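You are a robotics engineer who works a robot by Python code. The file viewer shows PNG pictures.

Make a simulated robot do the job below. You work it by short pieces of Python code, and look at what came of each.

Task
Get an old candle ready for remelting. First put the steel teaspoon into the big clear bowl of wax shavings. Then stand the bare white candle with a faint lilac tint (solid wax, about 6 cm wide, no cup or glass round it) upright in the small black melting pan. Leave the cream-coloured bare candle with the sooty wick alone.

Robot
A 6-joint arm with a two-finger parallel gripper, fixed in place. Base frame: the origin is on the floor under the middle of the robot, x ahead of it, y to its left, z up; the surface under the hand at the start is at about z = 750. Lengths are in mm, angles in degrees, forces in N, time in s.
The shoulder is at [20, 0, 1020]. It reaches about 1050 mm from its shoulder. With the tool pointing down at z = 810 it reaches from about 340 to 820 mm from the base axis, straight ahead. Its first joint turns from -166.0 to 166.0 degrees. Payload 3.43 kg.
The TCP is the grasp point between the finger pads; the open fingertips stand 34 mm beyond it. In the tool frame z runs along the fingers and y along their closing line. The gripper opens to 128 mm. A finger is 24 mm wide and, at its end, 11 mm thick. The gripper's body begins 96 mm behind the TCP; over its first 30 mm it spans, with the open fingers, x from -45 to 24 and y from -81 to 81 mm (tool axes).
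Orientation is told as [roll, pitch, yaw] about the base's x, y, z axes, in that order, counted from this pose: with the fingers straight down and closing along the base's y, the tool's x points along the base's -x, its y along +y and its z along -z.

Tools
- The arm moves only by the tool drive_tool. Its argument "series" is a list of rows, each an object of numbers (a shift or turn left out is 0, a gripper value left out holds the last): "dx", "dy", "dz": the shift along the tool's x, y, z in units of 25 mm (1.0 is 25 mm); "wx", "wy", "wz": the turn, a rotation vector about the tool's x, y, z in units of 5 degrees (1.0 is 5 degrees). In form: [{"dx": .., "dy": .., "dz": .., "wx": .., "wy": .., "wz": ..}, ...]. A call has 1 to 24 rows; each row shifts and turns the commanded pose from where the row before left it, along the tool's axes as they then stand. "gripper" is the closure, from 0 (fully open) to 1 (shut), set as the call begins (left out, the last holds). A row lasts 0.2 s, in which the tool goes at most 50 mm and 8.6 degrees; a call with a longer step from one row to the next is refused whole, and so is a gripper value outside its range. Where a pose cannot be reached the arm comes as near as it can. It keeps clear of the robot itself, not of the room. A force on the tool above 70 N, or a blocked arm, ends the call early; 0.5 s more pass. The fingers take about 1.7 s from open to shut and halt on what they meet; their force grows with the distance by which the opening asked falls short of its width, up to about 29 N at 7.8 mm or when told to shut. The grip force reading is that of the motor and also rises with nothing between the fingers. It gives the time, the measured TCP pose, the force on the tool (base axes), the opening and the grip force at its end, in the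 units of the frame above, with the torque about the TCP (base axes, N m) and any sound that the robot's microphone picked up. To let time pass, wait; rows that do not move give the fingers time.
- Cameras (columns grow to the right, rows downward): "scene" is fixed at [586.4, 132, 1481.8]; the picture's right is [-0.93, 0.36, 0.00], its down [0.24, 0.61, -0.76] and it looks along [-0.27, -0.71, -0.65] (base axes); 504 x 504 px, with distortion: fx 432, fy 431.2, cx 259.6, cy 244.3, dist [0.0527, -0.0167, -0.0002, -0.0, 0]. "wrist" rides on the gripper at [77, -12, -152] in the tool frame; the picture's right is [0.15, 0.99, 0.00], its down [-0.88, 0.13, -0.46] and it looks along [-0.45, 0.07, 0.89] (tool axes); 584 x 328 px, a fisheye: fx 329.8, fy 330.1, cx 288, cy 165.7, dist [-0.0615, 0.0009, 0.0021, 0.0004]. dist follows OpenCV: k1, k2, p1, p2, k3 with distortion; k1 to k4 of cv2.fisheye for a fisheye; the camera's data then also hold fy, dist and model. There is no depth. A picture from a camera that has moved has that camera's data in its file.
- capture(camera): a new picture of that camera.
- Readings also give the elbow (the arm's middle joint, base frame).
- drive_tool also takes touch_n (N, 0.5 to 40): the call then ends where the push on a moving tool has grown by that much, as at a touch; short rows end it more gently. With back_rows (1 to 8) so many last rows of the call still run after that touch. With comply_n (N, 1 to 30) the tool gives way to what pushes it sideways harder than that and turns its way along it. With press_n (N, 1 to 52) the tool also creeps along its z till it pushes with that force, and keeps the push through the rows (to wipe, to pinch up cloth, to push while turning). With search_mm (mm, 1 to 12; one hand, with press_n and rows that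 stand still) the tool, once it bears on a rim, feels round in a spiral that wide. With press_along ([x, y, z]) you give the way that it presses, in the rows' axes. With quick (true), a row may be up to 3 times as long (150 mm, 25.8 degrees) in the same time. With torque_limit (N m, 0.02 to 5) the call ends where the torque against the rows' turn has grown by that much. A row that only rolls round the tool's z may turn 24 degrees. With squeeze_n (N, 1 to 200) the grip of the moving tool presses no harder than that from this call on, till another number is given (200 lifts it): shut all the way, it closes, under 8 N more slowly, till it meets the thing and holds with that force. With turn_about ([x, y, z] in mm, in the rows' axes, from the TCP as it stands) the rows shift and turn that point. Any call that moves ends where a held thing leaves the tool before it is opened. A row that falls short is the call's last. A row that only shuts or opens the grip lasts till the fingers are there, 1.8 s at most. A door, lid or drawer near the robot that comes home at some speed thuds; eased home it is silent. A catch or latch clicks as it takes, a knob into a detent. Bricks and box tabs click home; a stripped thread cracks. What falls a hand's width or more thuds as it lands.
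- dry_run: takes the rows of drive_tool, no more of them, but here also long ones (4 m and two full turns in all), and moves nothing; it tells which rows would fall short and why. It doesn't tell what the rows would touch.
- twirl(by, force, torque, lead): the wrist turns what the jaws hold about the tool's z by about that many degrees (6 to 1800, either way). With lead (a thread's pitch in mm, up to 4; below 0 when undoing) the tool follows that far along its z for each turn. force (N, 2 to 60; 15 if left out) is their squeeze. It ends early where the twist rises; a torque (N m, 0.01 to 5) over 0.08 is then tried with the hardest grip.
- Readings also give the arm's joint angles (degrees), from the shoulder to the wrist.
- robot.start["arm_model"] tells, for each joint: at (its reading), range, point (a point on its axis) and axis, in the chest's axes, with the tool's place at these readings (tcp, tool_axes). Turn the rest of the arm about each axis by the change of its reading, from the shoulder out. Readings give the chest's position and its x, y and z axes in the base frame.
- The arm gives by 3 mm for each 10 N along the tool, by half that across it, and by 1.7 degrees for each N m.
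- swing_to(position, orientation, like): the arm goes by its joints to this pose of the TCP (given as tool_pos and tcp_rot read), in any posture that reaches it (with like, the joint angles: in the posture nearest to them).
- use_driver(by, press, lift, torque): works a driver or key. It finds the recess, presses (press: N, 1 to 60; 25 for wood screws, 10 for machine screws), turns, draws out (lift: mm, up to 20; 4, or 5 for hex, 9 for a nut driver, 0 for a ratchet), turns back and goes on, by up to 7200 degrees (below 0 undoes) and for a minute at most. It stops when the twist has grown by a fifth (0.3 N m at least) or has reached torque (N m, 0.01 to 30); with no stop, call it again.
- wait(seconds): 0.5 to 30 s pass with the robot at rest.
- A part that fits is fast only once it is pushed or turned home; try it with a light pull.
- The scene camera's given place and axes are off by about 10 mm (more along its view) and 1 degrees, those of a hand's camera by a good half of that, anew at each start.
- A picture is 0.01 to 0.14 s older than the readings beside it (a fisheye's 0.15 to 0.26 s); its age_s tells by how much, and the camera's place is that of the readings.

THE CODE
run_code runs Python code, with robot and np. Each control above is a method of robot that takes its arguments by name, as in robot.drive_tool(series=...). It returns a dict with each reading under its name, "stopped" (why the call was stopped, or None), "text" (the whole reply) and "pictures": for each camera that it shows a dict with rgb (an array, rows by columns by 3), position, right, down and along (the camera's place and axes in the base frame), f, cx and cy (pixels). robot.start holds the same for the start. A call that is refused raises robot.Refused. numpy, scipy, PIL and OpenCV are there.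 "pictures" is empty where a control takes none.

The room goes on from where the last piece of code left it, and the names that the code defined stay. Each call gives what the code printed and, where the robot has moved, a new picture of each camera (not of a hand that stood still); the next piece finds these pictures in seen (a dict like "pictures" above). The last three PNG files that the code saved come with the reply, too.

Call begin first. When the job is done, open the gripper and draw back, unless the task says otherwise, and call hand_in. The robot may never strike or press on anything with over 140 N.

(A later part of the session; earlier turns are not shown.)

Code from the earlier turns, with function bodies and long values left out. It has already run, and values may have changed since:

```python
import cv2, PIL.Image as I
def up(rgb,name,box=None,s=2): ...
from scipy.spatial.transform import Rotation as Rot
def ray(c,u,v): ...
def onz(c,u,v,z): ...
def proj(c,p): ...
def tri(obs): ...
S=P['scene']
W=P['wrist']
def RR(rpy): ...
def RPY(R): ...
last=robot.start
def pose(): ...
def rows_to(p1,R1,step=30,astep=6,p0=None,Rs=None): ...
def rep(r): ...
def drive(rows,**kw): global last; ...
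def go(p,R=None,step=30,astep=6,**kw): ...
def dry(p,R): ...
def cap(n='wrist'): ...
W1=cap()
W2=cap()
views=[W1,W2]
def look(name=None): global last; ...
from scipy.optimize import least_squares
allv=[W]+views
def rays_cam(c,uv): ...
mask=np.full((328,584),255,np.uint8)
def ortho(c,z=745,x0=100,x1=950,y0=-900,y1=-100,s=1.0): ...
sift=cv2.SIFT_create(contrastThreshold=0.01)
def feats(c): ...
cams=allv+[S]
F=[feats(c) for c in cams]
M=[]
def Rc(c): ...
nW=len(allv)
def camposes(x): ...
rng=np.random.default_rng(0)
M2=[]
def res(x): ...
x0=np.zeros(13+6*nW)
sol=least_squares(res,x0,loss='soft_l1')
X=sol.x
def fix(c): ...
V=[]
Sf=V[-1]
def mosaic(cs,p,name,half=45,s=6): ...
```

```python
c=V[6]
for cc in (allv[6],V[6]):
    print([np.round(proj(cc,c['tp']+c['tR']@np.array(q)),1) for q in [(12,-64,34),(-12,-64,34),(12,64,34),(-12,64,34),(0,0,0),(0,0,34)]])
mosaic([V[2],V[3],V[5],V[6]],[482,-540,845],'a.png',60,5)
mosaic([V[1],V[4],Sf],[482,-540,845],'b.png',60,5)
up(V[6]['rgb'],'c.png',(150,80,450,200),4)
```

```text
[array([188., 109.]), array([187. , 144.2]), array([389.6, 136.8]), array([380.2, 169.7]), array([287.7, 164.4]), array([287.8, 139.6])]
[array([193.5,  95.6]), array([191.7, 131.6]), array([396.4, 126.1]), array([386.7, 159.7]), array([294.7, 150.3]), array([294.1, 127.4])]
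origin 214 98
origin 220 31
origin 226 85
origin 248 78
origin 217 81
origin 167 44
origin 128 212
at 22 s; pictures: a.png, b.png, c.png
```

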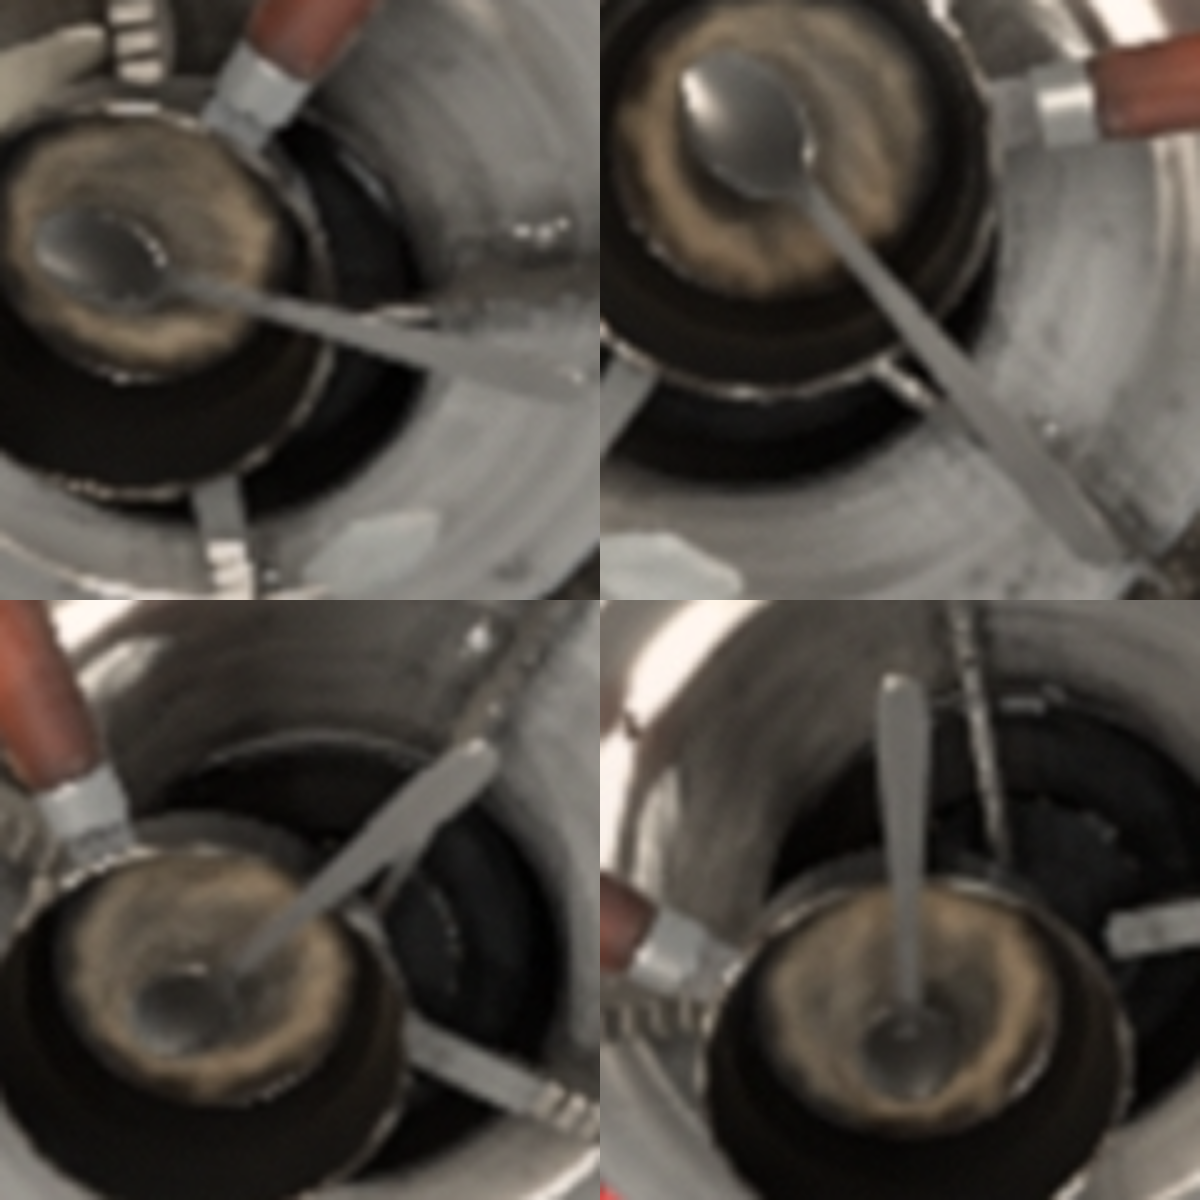

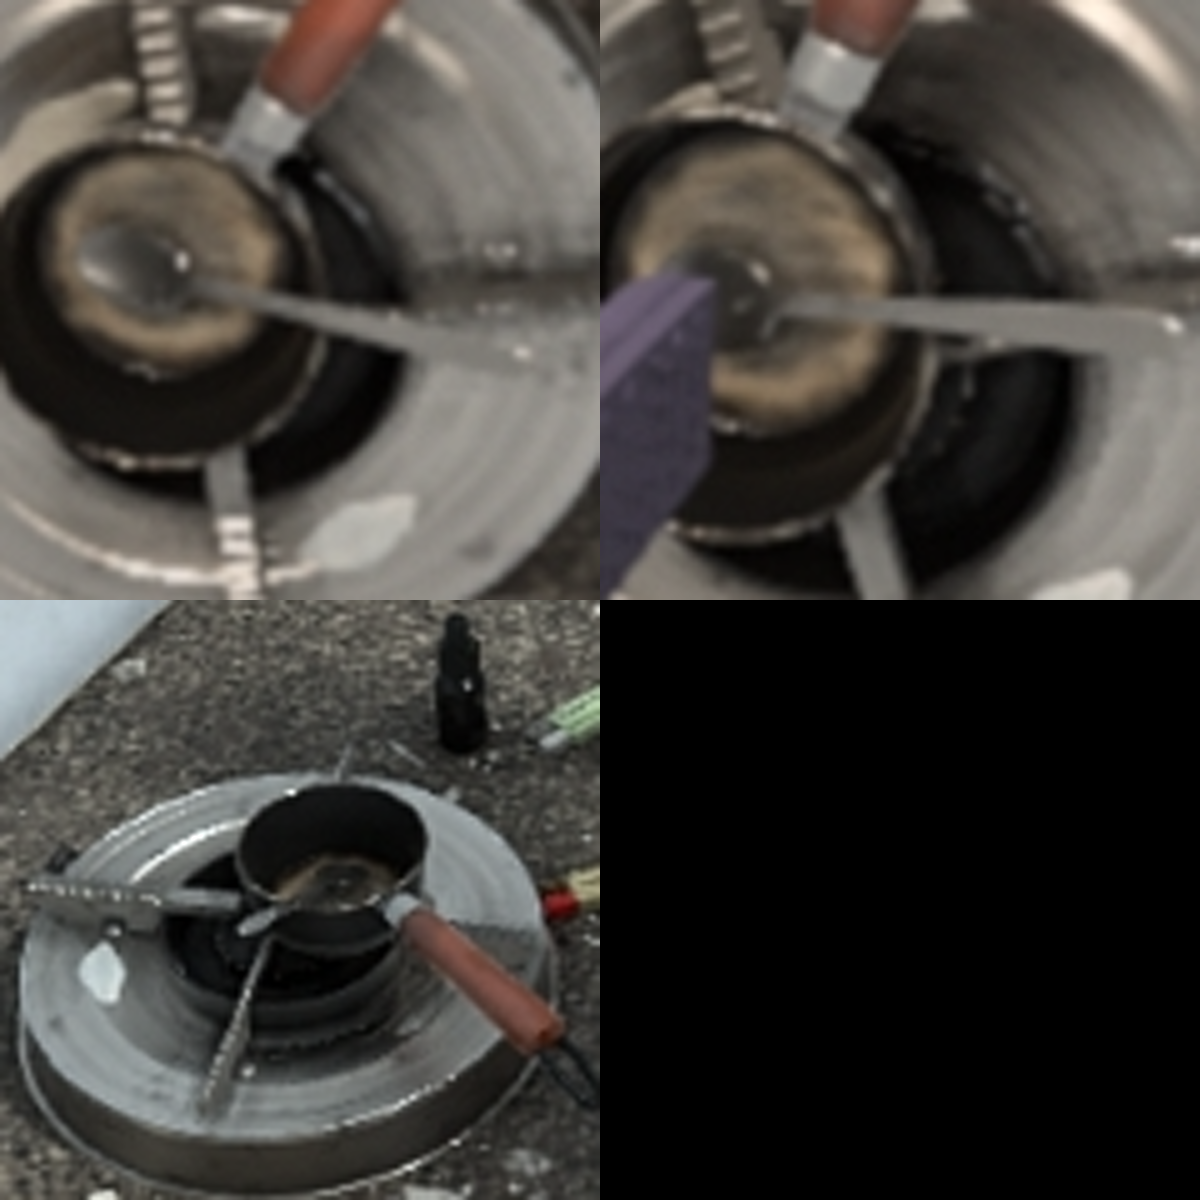

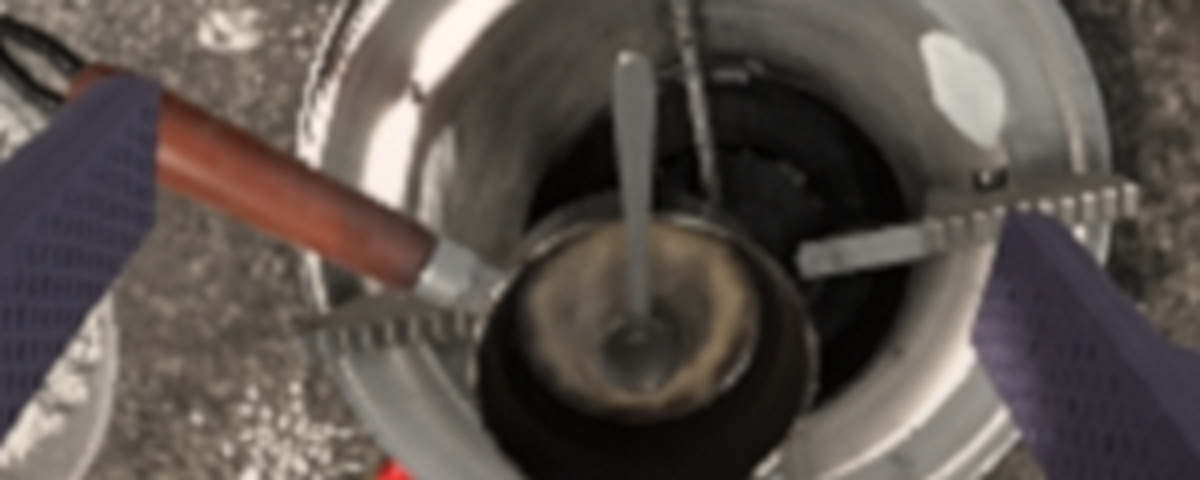

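```python
def res2(x):
    c=dict(allv[6]);R=Rc(c)@Rot.from_rotvec(np.radians(x[3:6])).as_matrix(); c['position']=c['position']+Rc(c)@x[0:3];c['right'],c['down'],c['along']=R.T
    q=np.array([proj(c,c['tp']+c['tR']@np.array(q)) for q in [(12,-64,34),(-12,-64,34),(12,64,34),(-12,64,34)]])
    e=np.r_[q[:2].mean(0)-[189.2,118],q[2:].mean(0)-[397,148]]
    res2.e=e
    return np.r_[res(x),e*1.0,(x[12]-750)/2]
sol=least_squares(res2,X,loss='soft_l1');X=sol.x;res2(X)
with np.printoptions(precision=2): print(X[:13],res2.e,np.median(abs(res(X))))
V=[]
for c,(p,R) in zip(cams,camposes(X)):
    c=dict(c);c['position']=p;c['right'],c['down'],c['along']=R.T;V.append(c)
Sf=V[-1]
org={2:(214,98,0,0),3:(220,31,600,0),5:(226,85,0,600),6:(248,78,600,600),1:(217,81,0,0),4:(167,44,600,0),7:(128,212,0,600)}
def m(i,x,y):
    o=org[i];return (V[i],o[0]+(x-o[2]+.5)/5-.5,o[1]+(y-o[3]+.5)/5-.5)
end=tri([m(2,592,385),m(3,1112,560),m(5,494,748),m(6,900,675),m(4,1190,337),m(7,240,932)]);print('end',end)
neck=tri([m(2,172,284),m(3,808,190),m(5,232,975),m(6,908,1015),m(4,785,305),m(1,192,286)]);print('neck',neck)
tip=tri([m(2,35,243),m(3,688,68),m(1,78,250),m(6,905,1097)]);print('tip',tip)
def fitcircle(obs,x0):
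    def f(x):
        return [ np.linalg.norm(onz(c,u,v,x[2])[:2]-x[:2])-x[3] for c,u,v in obs]
    s=least_squares(f,x0);return s.x,s.fun
rim=[m(2,140,107),m(2,320,250),m(2,328,355),m(2,275,450),m(2,140,497),m(2,70,485),m(3,765,394),m(3,620,340),m(3,885,355),m(3,975,250),m(3,942,15),m(5,75,875),m(5,400,990),m(5,380,1120),m(6,712,1015),m(6,1128,1060),m(6,970,885),m(4,740,113),m(4,760,537),m(4,925,370),m(7,238,855),m(7,430,845),m(7,340,783),m(7,345,908)]
print('rim',fitcircle(rim,[465,-560,850,45]))
fl=[m(2,135,378),m(2,60,345),m(3,640,222),m(3,690,275),m(3,790,298),m(3,935,140),m(5,290,1097),m(5,362,990),m(6,1025,1088),m(6,1055,1000),m(6,762,1000),m(6,900,1135),m(4,745,430),m(4,910,290),m(1,140,370)]
print('floor',fitcircle(fl,[465,-560,810,35]))
```

```text
[ -2.83   3.91   9.24   0.07  -0.19  -0.52   1.73   2.33  -4.33   0.67
   0.42  -0.56 747.68] [-0.1  -0.16 -2.59 -0.13] 0.2700992770723687
end (array([ 513.5, -500.1,  867.1]), [array([-0.4,  1. ]), array([-0.6,  1. ]), array([-0.9, -0.6]), array([-0.3, -0.8]), array([-0.6, -0.3]), array([0.2, 0.1])])
neck (array([ 466.6, -560.7,  828. ]), [array([ 0.4, -0.2]), array([-1. ,  0.7]), array([-1.5,  1. ]), array([-0.2, -1.9]), array([-1.3, -0.2]), array([0.7, 0.2])])
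tip (array([ 447.5, -586. ,  807.6]), [array([-0.1, -0.7]), array([ 1.3, -1. ]), array([-0.,  1.]), array([0.9, 0.1])])
rim (array([ 460.5, -569. ,  839.7,   41.2]), array([-0.2, -0. ,  0.4,  1.5,  0.7, -0.2,  0.4, -1.4, -0.2, -0.4,  0.2,
       -0.2,  0.3, -1.3, -0.8,  0.4, -0.1, -0.6,  0.5, -0.6, -0.4,  1.4,
       -0.2,  0.4]))
floor (array([ 461.9, -569. ,  808.8,   30.9]), array([-0.3, -1.7, -1.1, -0.6, -0.5, -0.1,  2.9,  1.2,  0.8, -0.6, -0.1,
        0. , -0. ,  0.3, -0.2]))
at 22 s; pictures: none, as the robot has not moved
```

```python
ob=[(V[0],u,v) for u,v in [(223,162),(334,165),(278,114.5),(280,214),(238,127),(318,130),(240,200),(318,201)]]+[(Sf,u,v) for u,v in [(252,298),(333.5,302),(292,270.5),(295,338)]]+[(V[5],u,v) for u,v in [(50,35),(110,108),(175,35),(65,82),(155,85)]]+[(V[6],u,v) for u,v in [(61.5,130),(105,87.5),(178,175),(145,216)]]
print('bowl rim',fitcircle(ob,[295,-413,810,80]))
ob=[(V[0],u,v) for u,v in [(235,160),(323,160),(278,117),(280,199)]]+[(Sf,u,v) for u,v in [(258,306),(324,308),(290,284),(292,333)]]+[(V[5],u,v) for u,v in [(72,40),(115,90),(172,30)]]
print('shavings',fitcircle(ob,[295,-413,790,60]))
Rs_=RR([0,0,-127.7])
go([499.5,-518.3,935],Rs_,gripper=0.72)
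drive([{}]*3)
c=fix(look())
up(c['rgb'],'a.png',(200,60,400,240),5)
print(proj(c,np.array([end[0],neck[0],tip[0]])))
```

```text
bowl rim (array([ 292.7, -415.3,  803.8,   87.5]), array([-0.1, -1.3, -1.7,  1. ,  1.8, -2. ,  1.6,  1.7, -3. , -1.2,  3.4,
       10.1, -0.2,  1. , -2.7, -2. ,  0. , -1.1, -5.5, -2.1,  2.1]))
shavings (array([ 293.3, -417.1,  780. ,   71.2]), array([-1.1,  1.8,  3.1,  2.2, -0.8, -0.6, -1.1, -2.9, -2.2,  1.3,  0.3]))
{'clock': 23.1, 'stopped': None, 'tool_pos': [497.6, -519.5, 935.1], 'tcp_rot': [-0.1, 0.0, -127.7], 'wrist_force': [-0.2, 0.1, -0.1], 'wrist_torque': [0.02, -0.03, -0.01], 'grip_width': 70.4, 'grip_force': 0.0, 'joint angles': [47.4, 45.1, 0.0, 62.8, 0.1, 72.1, 80.3]}
{'clock': 24.1, 'stopped': None, 'tool_pos': [497.3, -519.6, 933.5], 'tcp_rot': [-0.1, 0.0, -127.7], 'wrist_force': [0.3, 0.8, -0.6], 'wrist_torque': [-0.03, 0.0, 0.0], 'grip_width': 35.5, 'grip_force': 0.0, 'joint angles': [47.4, 45.2, 0.0, 62.7, 0.1, 72.1, 80.3]}
[[300.8  80.5]
 [284.4 158.2]
 [280.1 178.7]]
at 25 s; pictures: scene, wrist, a.png
```

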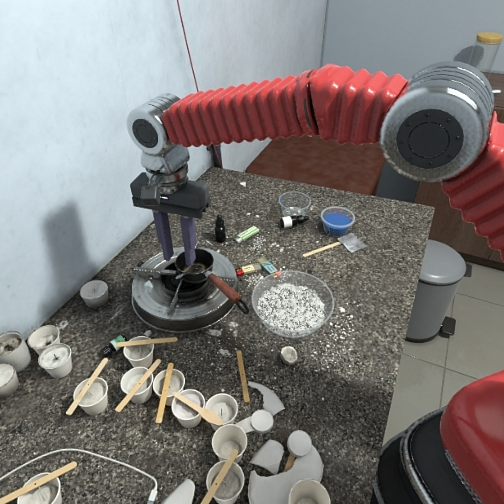

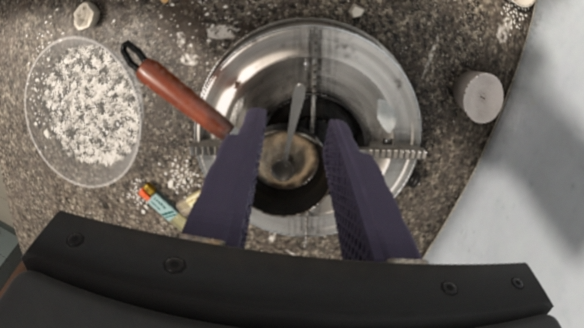

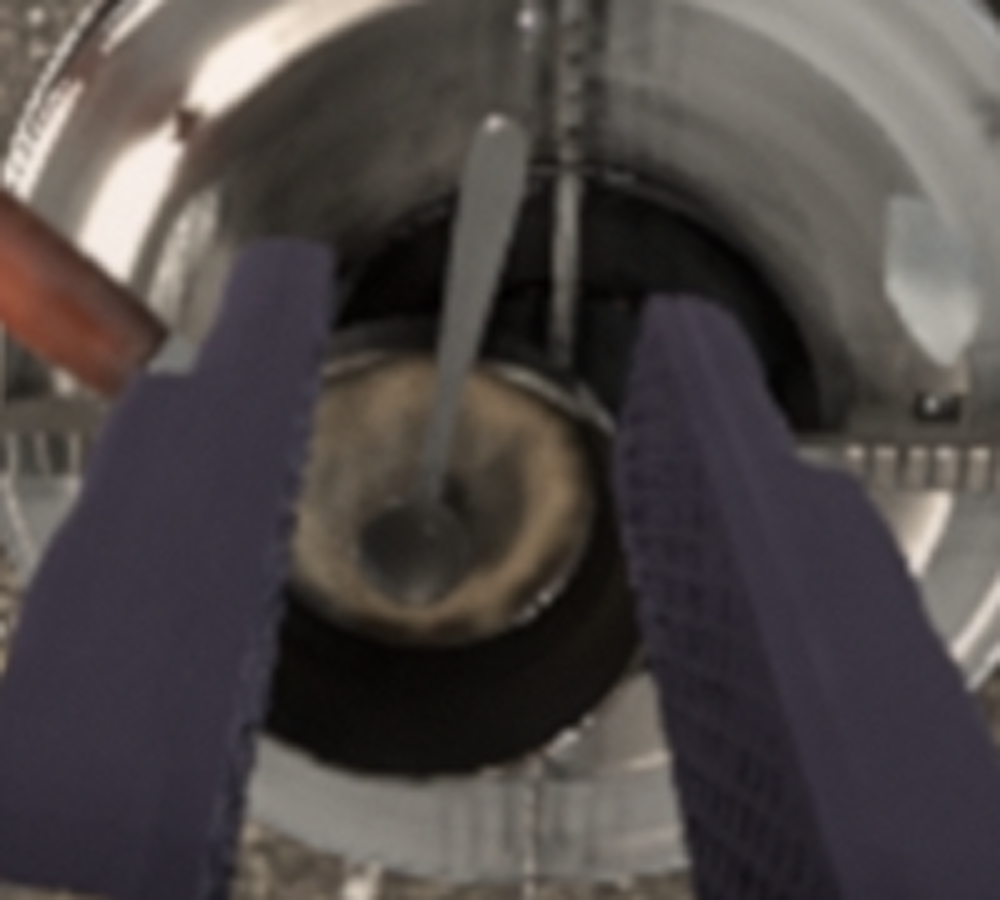

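```python
go([500,-517.7,895],Rs_,step=10,touch_n=4)
go([500,-517.7,880],Rs_,step=5,touch_n=4)
c=fix(look())
up(c['rgb'],'a.png',(200,60,400,240),5)
print(proj(c,np.array([end[0],neck[0],tip[0]])))
up(cap('scene')['rgb'],'b.png',(120,220,260,335),7)
```

```text
{'clock': 26.7, 'stopped': None, 'tool_pos': [503.4, -516.6, 898.9], 'tcp_rot': [-0.1, 0.0, -127.7], 'wrist_force': [0.5, 0.7, 0.1], 'wrist_torque': [-0.02, 0.01, -0.01], 'grip_width': 35.5, 'grip_force': 0.1, 'joint angles': [47.0, 47.1, 0.0, 64.5, 0.1, 68.3, 80.7]}
{'clock': 27.9, 'stopped': None, 'tool_pos': [498.0, -520.2, 879.5], 'tcp_rot': [-0.1, 0.1, -127.7], 'wrist_force': [-0.4, -0.8, -0.7], 'wrist_torque': [-0.02, 0.01, -0.02], 'grip_width': 35.5, 'grip_force': 0.1, 'joint angles': [47.3, 47.9, 0.0, 66.1, 0.1, 66.0, 80.3]}
[[303.8 108.6]
 [283.  196. ]
 [278.3 215.4]]
at 29 s; pictures: scene, wrist, a.png, b.png
```

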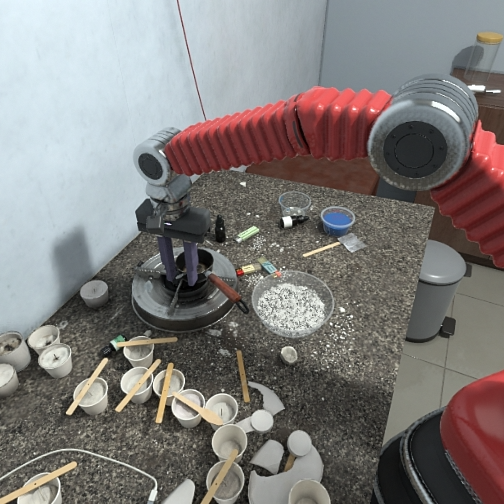

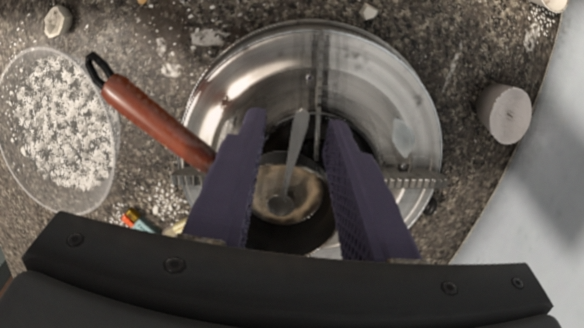

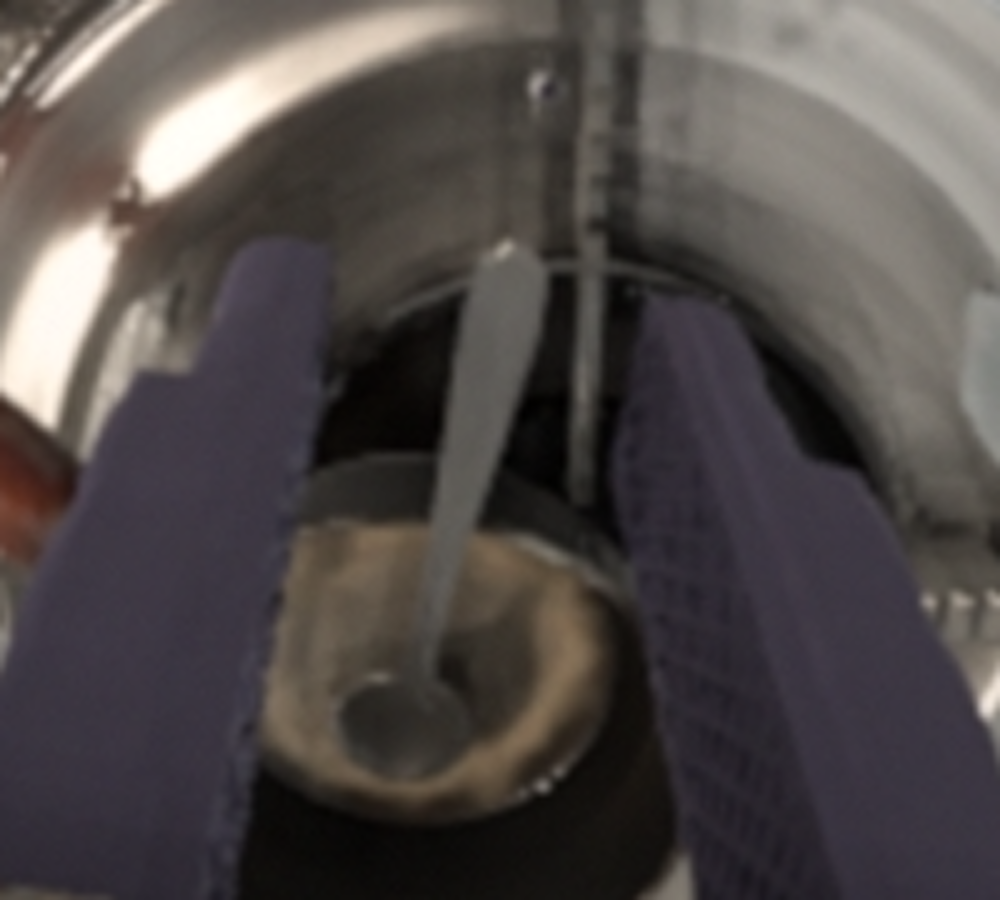

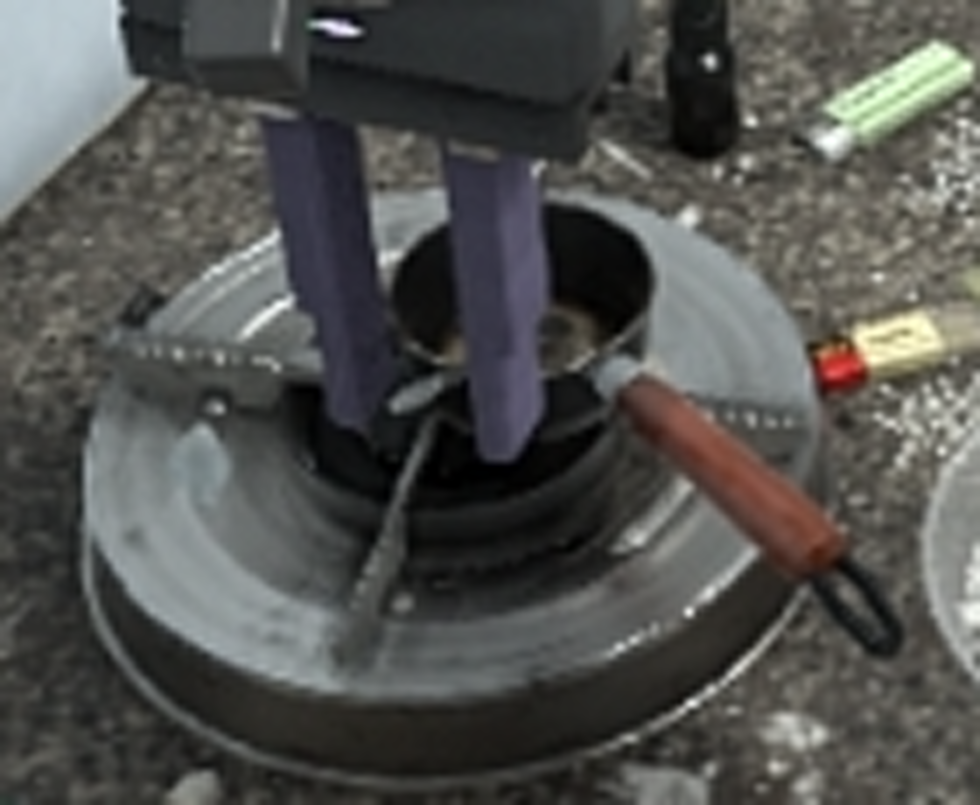

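```python
rep(last)
drive([{}]*6,gripper=1.0,squeeze_n=15)
last=robot.wait(seconds=0.7);rep(last)
c=fix(look());up(c['rgb'],'a.png',(200,60,400,240),5)
p,R=pose()
go(p+[0,0,20],R,step=4)
c=fix(look());up(c['rgb'],'b.png',(200,60,400,240),5)
up(cap('scene')['rgb'],'c.png',(120,220,260,335),7)
```

```text
{'clock': 28.5, 'stopped': None, 'tool_pos': [498.1, -520.2, 879.9], 'tcp_rot': [-0.1, 0.0, -127.7], 'wrist_force': [-0.1, -0.1, 0.1], 'wrist_torque': [0.0, 0.0, 0.0], 'grip_width': 35.5, 'grip_force': 0.0, 'joint angles': [47.3, 47.8, 0.0, 66.1, 0.1, 66.0, 80.3]}
{'clock': 31.5, 'stopped': None, 'tool_pos': [497.8, -520.5, 879.9], 'tcp_rot': [0.2, 0.0, -127.6], 'wrist_force': [0.9, -0.9, -0.4], 'wrist_torque': [-0.02, 0.0, 0.0], 'grip_width': 6.8, 'grip_force': 20.9, 'joint angles': [47.4, 47.7, 0.0, 66.3, 0.1, 65.8, 80.2]}
{'clock': 32.2, 'stopped': None, 'tool_pos': [497.8, -520.5, 879.8], 'tcp_rot': [0.2, 0.0, -127.6], 'wrist_force': [0.8, -0.1, -0.4], 'wrist_torque': [0.01, 0.01, 0.01], 'grip_width': 6.8, 'grip_force': 20.9, 'joint angles': [47.4, 47.7, 0.0, 66.3, 0.1, 65.8, 80.2]}
{'clock': 34.2, 'stopped': None, 'tool_pos': [500.6, -518.7, 898.6], 'tcp_rot': [0.2, 0.0, -127.6], 'wrist_force': [-0.2, 0.8, -0.6], 'wrist_torque': [0.02, 0.0, 0.0], 'grip_width': 6.8, 'grip_force': 20.7, 'joint angles': [47.3, 46.8, 0.0, 65.0, 0.1, 68.0, 80.3]}
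at 35 s; pictures: scene, wrist, a.png, b.png, c.png
```

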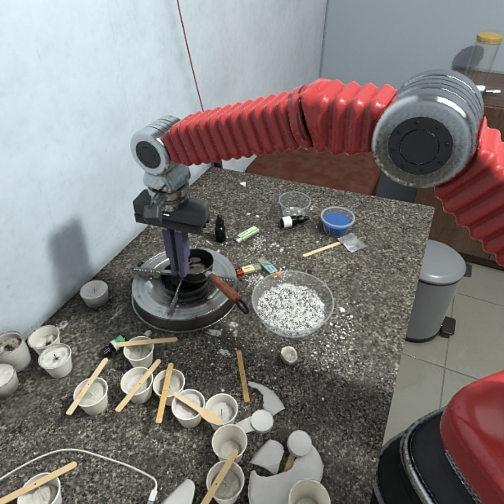

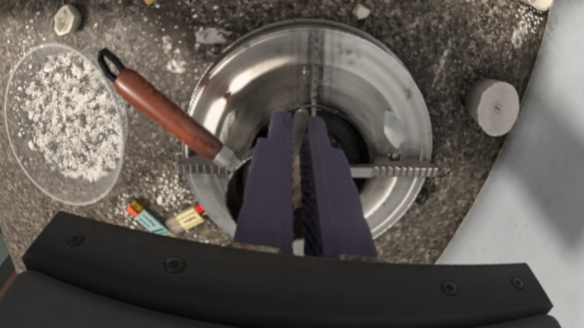

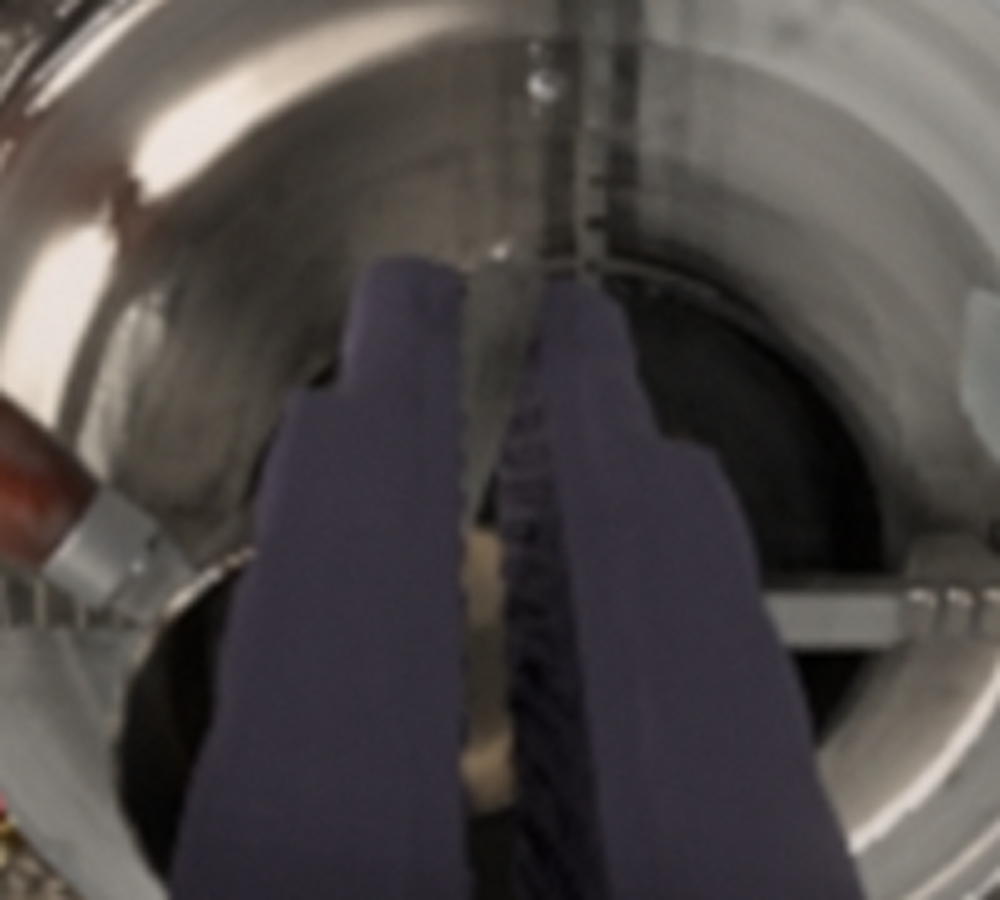

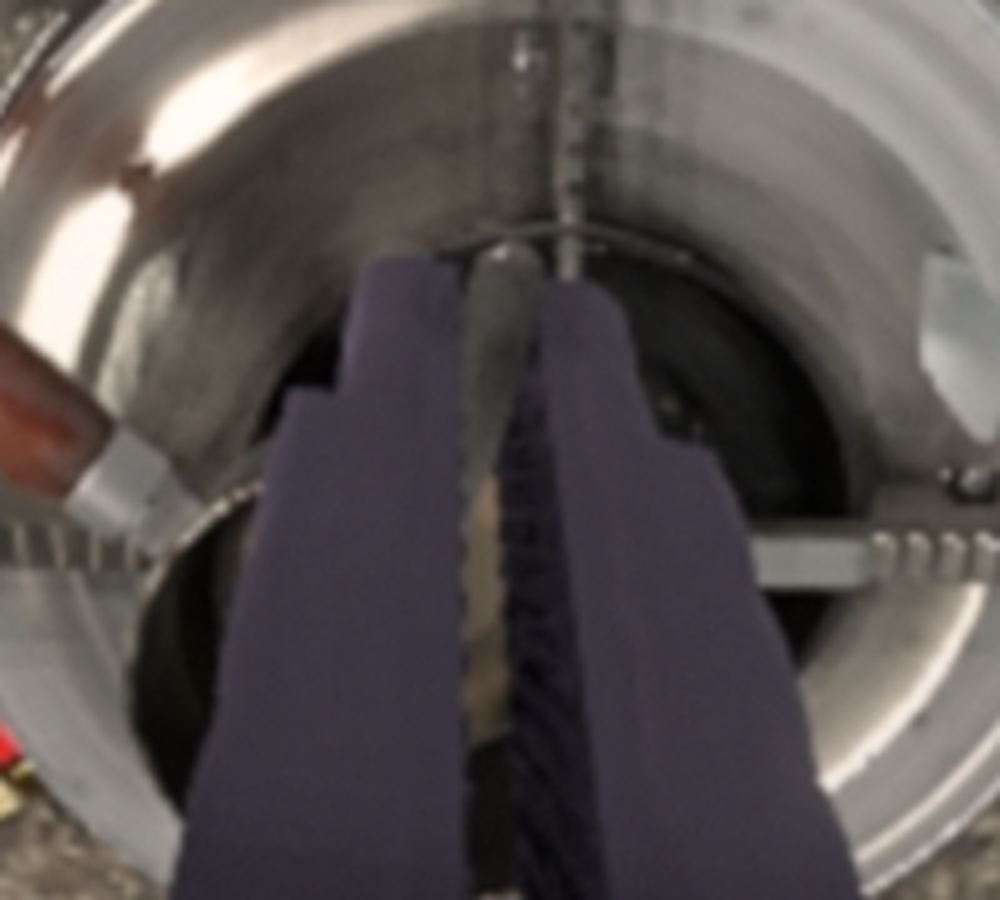

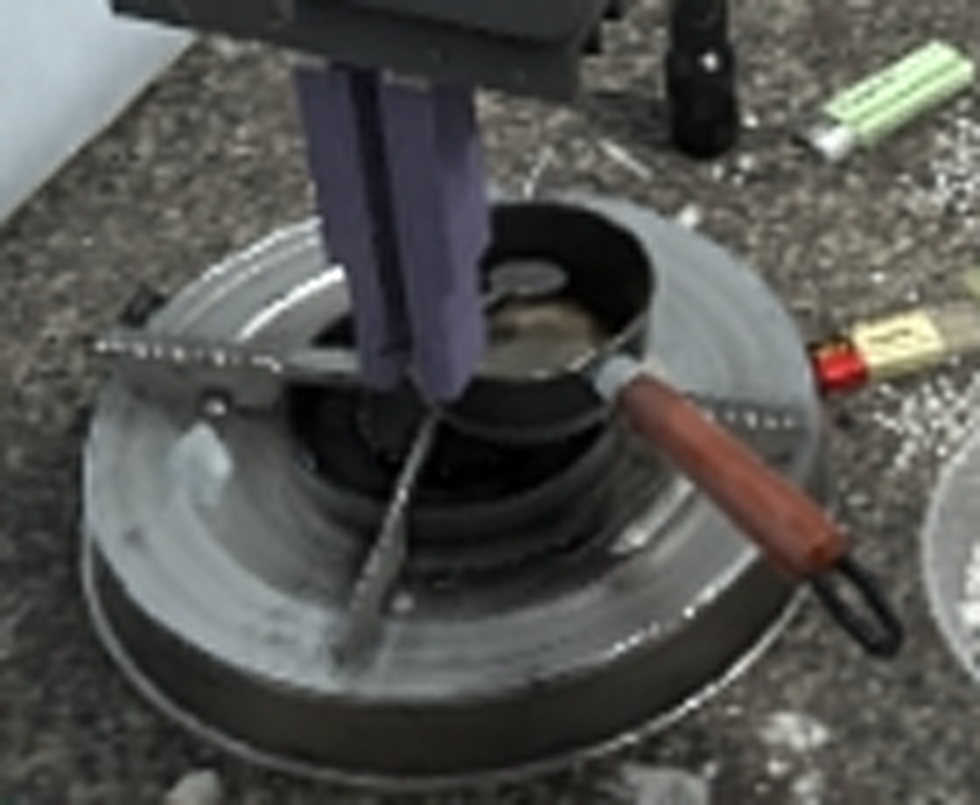

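```python
p,R=pose()
go([500,-519,975],R,step=12)
Rb=Rs_@Rot.from_euler('y',-20,degrees=True).as_matrix()
print('tool z',Rb[:,2]*100,'tip rel',Rb@np.array([-82.5,0,72]))
bc=np.array([293,-416.])
ft=np.r_[bc+30*np.array([.611,.791]),795]
pb=ft-34*Rb[:,2];print(pb)
dry([pb[0],pb[1],960],Rb)
go([pb[0],pb[1],960],Rb,step=20,astep=3)
go([pb[0],pb[1],875],Rb,step=15)
c=fix(look());up(c['rgb'],'a.png',None,2)
s=cap('scene');up(s['rgb'],'b.png',(220,220,360,350),7)
```

```text
{'clock': 36.6, 'stopped': None, 'tool_pos': [498.9, -519.6, 976.0], 'tcp_rot': [0.2, 0.0, -127.6], 'wrist_force': [0.0, -0.7, 0.0], 'wrist_torque': [0.02, -0.02, 0.03], 'grip_width': 6.8, 'grip_force': 20.5, 'joint angles': [47.4, 43.8, 0.0, 59.2, 0.1, 76.7, 80.2]}
tool z [-20.9 -27.1 -94. ] tip rel [-62.5 -80.8 -39.4]
[ 318.4 -383.1  826.9]
every row is in reach
{'clock': 39.5, 'stopped': None, 'tool_pos': [317.1, -383.4, 961.5], 'tcp_rot': [-0.2, -20.0, -127.6], 'wrist_force': [-0.8, 0.5, -0.6], 'wrist_torque': [0.06, -0.02, -0.01], 'grip_width': 6.8, 'grip_force': 20.8, 'joint angles': [42.0, 12.2, 0.0, 113.7, -24.4, 55.3, 99.9]}
{'clock': 41.3, 'stopped': None, 'tool_pos': [318.5, -381.5, 873.2], 'tcp_rot': [0.2, -20.2, -127.8], 'wrist_force': [-0.1, -0.3, -0.2], 'wrist_torque': [-0.01, -0.01, -0.02], 'grip_width': 6.8, 'grip_force': 21.1, 'joint angles': [41.7, 19.7, 0.0, 118.4, -29.6, 44.2, 108.0]}
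at 42 s; pictures: scene, wrist, a.png, b.png
```

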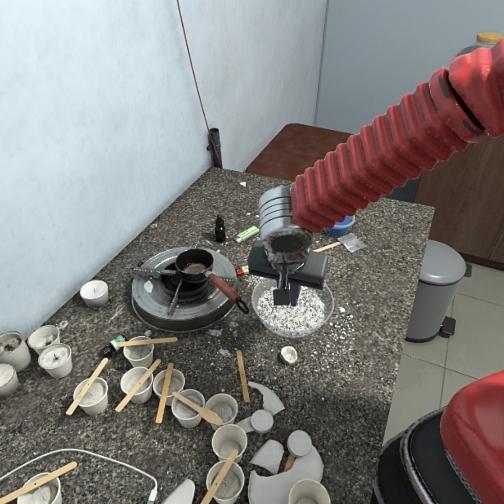

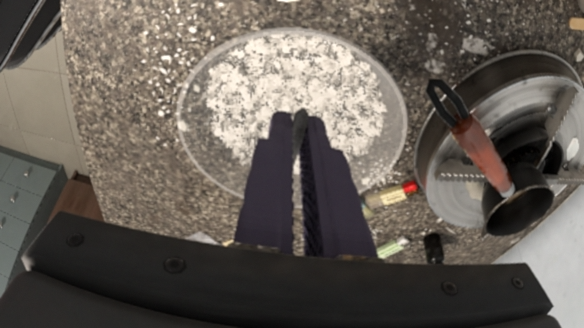

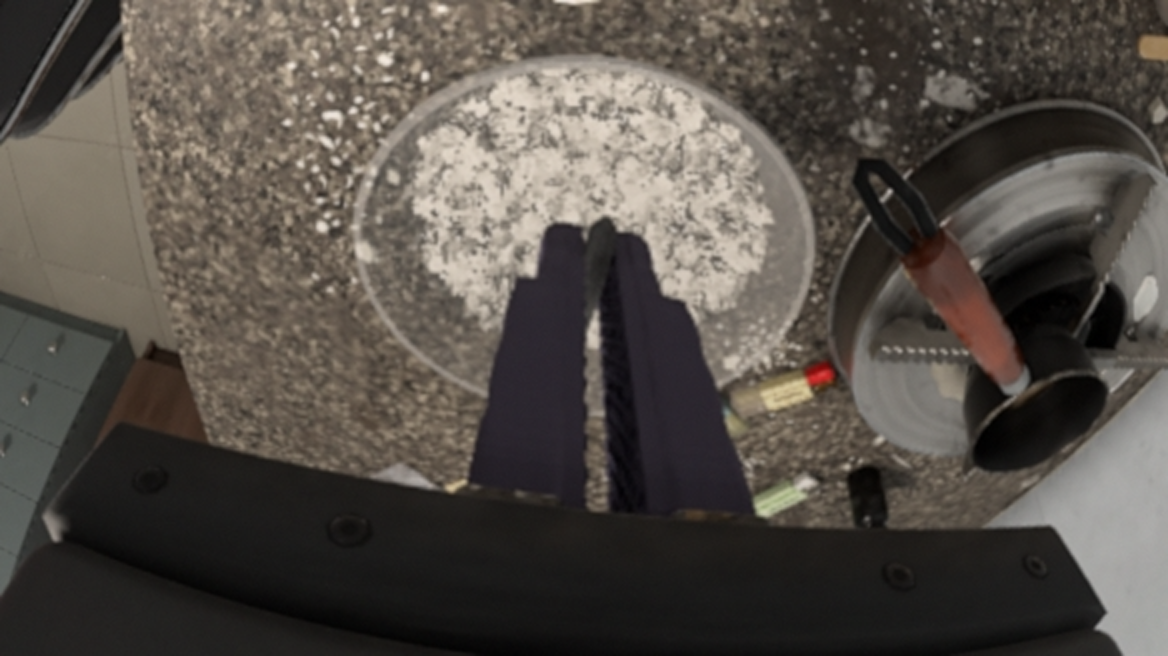

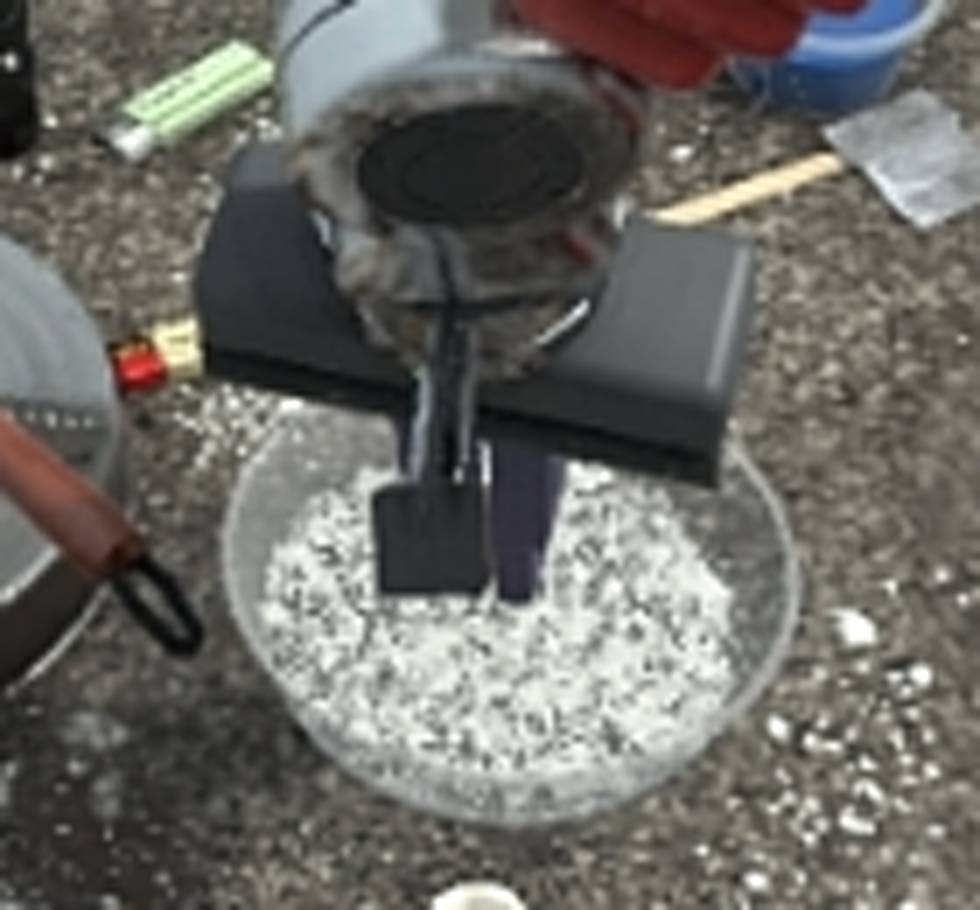

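```python
cb=c
ob=[(V[0],u,v) for u,v in [(223,162),(334,165),(278,114.5),(280,214)]]+[(cb,u/2,v/2) for u,v in [(358,235),(580,60),(812,240),(460,383),(760,355),(430,110),(740,118)]]+[(Sf,220+u/7,220+v/7) for u,v in [(228,550),(797,580),(300,720),(740,705)]]
print('bowl rim',fitcircle(ob,[295,-413,810,80]))
go([317.5,-384,845],Rb,step=5,touch_n=2)
go([317.5,-384,822],Rb,step=2,touch_n=2)
c=fix(look());up(c['rgb'],'a.png',None,2);rep(last)
```

```text
bowl rim (array([ 291.7, -416.7,  807.4,   85.5]), array([-0. ,  1.5,  0.3,  1.8, -1.4, -1.1, -0.8,  1. , -0.5, -2.9, -2.3,
       -1.9,  0.6,  5.2,  0.6]))
{'clock': 43.5, 'stopped': None, 'tool_pos': [318.0, -385.6, 843.3], 'tcp_rot': [0.0, -19.8, -127.9], 'wrist_force': [0.0, 0.3, 0.0], 'wrist_torque': [-0.01, 0.02, -0.03], 'grip_width': 6.8, 'grip_force': 21.0, 'joint angles': [42.4, 22.9, 0.0, 118.6, -30.8, 41.0, 109.3]}
{'clock': 46.3, 'stopped': None, 'tool_pos': [318.0, -384.2, 822.0], 'tcp_rot': [0.2, -20.2, -127.9], 'wrist_force': [-0.2, -0.8, 0.0], 'wrist_torque': [0.01, 0.01, 0.0], 'grip_width': 6.8, 'grip_force': 21.0, 'joint angles': [42.0, 25.2, 0.0, 119.3, -33.4, 38.8, 112.7]}
{'clock': 47.2, 'stopped': None, 'tool_pos': [318.2, -384.3, 822.2], 'tcp_rot': [0.2, -20.2, -127.9], 'wrist_force': [0.2, -0.1, -1.0], 'wrist_torque': [0.0, 0.02, -0.01], 'grip_width': 6.8, 'grip_force': 21.1, 'joint angles': [41.9, 25.2, 0.0, 119.3, -33.4, 38.8, 112.7]}
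at 47 s; pictures: scene, wrist, a.png
```

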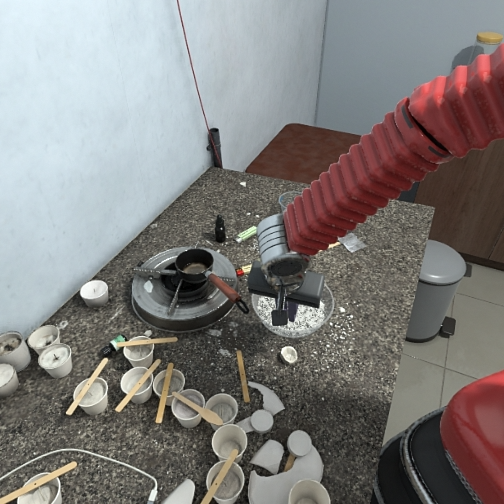

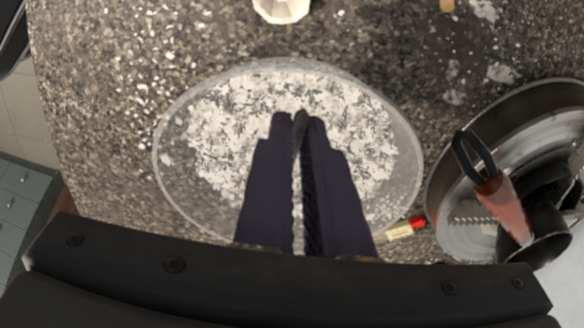

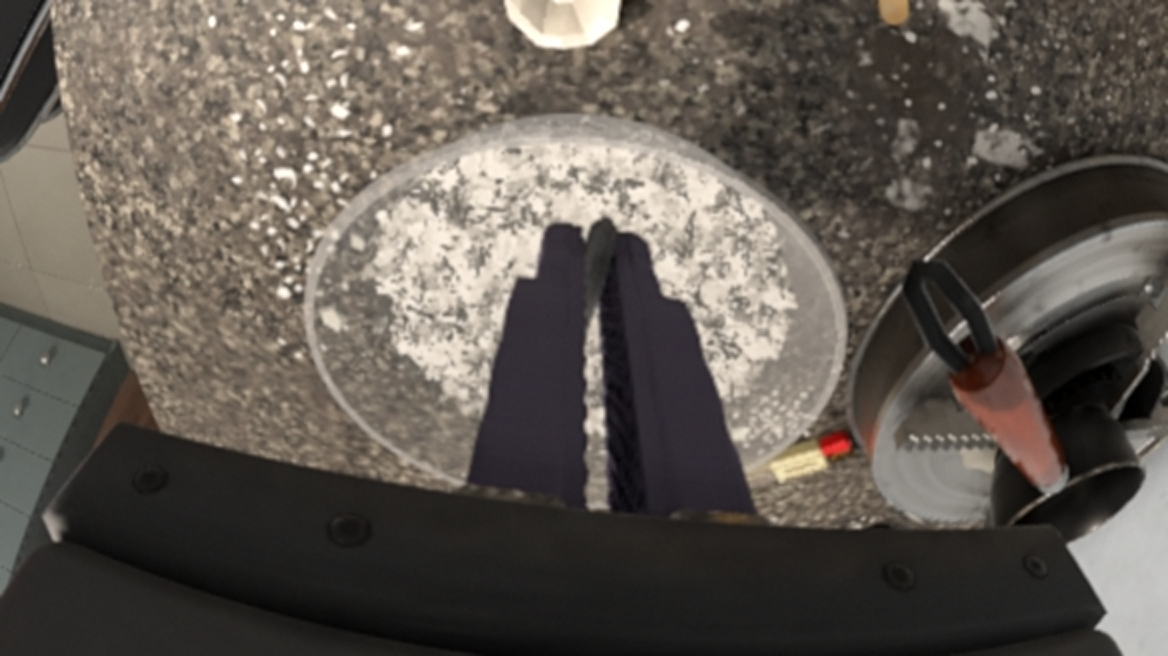

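```python
def rel(d,step=2,**kw):
    p,R=pose(); return go(p+np.array(d,float),R,step=step,**kw)
rel([0,0,-10],1.0,touch_n=1.5)
last=robot.wait(seconds=0.8);rep(last)
c=fix(look());up(c['rgb'],'a.png',(150,50,450,260),4)
```

```text
{'clock': 49.6, 'stopped': "stopped in row 10: the force on the tool changed by as much as was asked; the commanded pose now lies on the row's line, as far along as the tool got", 'tool_pos': [317.1, -383.1, 815.2], 'tcp_rot': [0.1, -20.3, -127.8], 'wrist_force': [-0.4, -0.3, 0.5], 'wrist_torque': [-0.04, -0.02, 0.01], 'grip_width': 6.8, 'grip_force': 20.6, 'joint angles': [41.9, 26.0, 0.0, 119.5, -34.2, 37.9, 113.8]}
{'clock': 50.8, 'stopped': None, 'tool_pos': [317.1, -383.2, 815.2], 'tcp_rot': [0.1, -20.3, -127.8], 'wrist_force': [0.2, 0.4, 0.2], 'wrist_torque': [-0.05, 0.05, 0.0], 'grip_width': 6.8, 'grip_force': 20.8, 'joint angles': [41.9, 26.0, 0.0, 119.5, -34.2, 37.9, 113.8]}
at 53 s; pictures: scene, wrist, a.png
```

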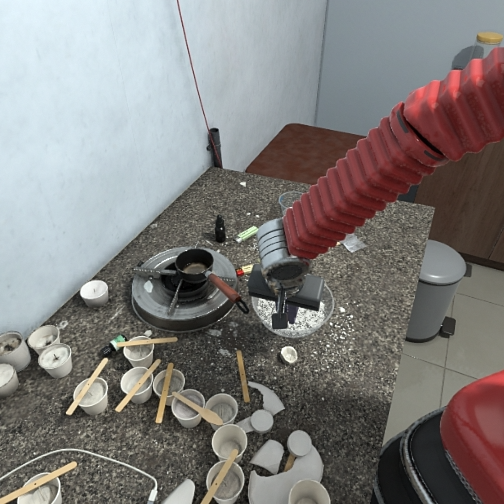

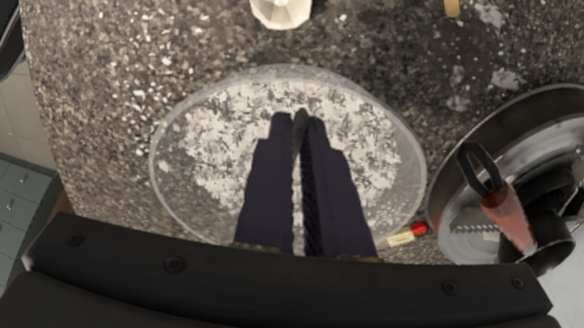

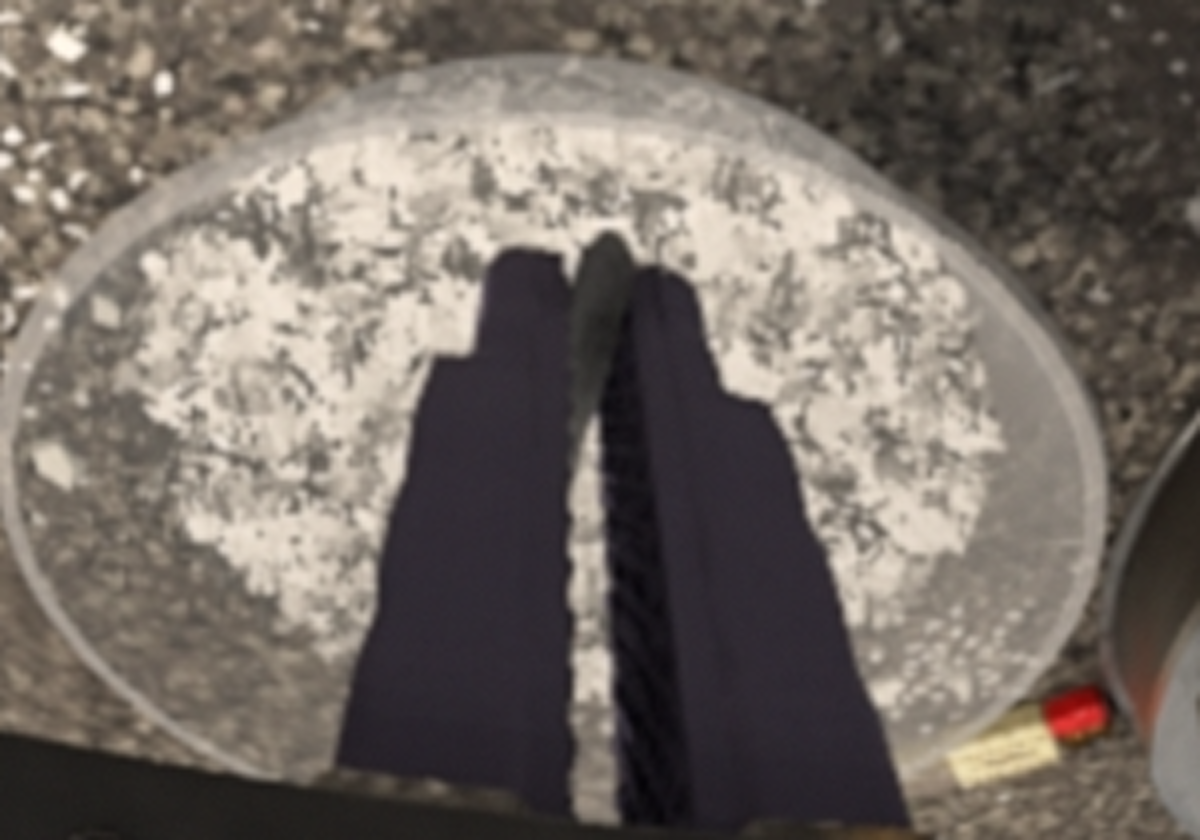

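```python
drive([{}]*4,gripper=0.9)
drive([{}]*4,gripper=0.78)
c=fix(look());up(c['rgb'],'a.png',(150,50,450,260),4)
rel([0,0,30],5)
rel([0,0,90],15)
c=fix(look());up(c['rgb'],'b.png',(150,0,450,210),4)
```

```text
{'clock': 57.5, 'stopped': None, 'tool_pos': [317.4, -383.2, 814.8], 'tcp_rot': [0.1, -20.3, -127.8], 'wrist_force': [-0.1, -0.2, -0.1], 'wrist_torque': [0.0, 0.02, 0.02], 'grip_width': 12.9, 'grip_force': 0.0, 'joint angles': [41.9, 26.1, 0.0, 119.5, -34.2, 37.9, 113.8]}
{'clock': 59.2, 'stopped': None, 'tool_pos': [317.2, -384.9, 815.0], 'tcp_rot': [0.1, -20.3, -127.8], 'wrist_force': [-0.4, -0.7, 0.4], 'wrist_torque': [-0.01, -0.01, 0.02], 'grip_width': 27.7, 'grip_force': 0.0, 'joint angles': [42.0, 26.0, 0.0, 119.5, -34.2, 37.9, 113.7]}
{'clock': 63.0, 'stopped': None, 'tool_pos': [317.8, -384.3, 845.6], 'tcp_rot': [0.1, -20.3, -127.9], 'wrist_force': [0.1, 0.7, 0.2], 'wrist_torque': [0.02, -0.02, 0.01], 'grip_width': 27.7, 'grip_force': 0.0, 'joint angles': [42.0, 22.8, 0.0, 119.0, -31.7, 41.0, 110.5]}
{'clock': 65.1, 'stopped': None, 'tool_pos': [318.7, -383.0, 935.3], 'tcp_rot': [0.0, -20.3, -127.9], 'wrist_force': [0.1, -0.7, 0.1], 'wrist_torque': [0.01, 0.03, -0.02], 'grip_width': 27.7, 'grip_force': 0.1, 'joint angles': [41.9, 14.0, 0.0, 115.5, -26.0, 51.9, 102.4]}
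at 66 s; pictures: scene, wrist, a.png, b.png
```

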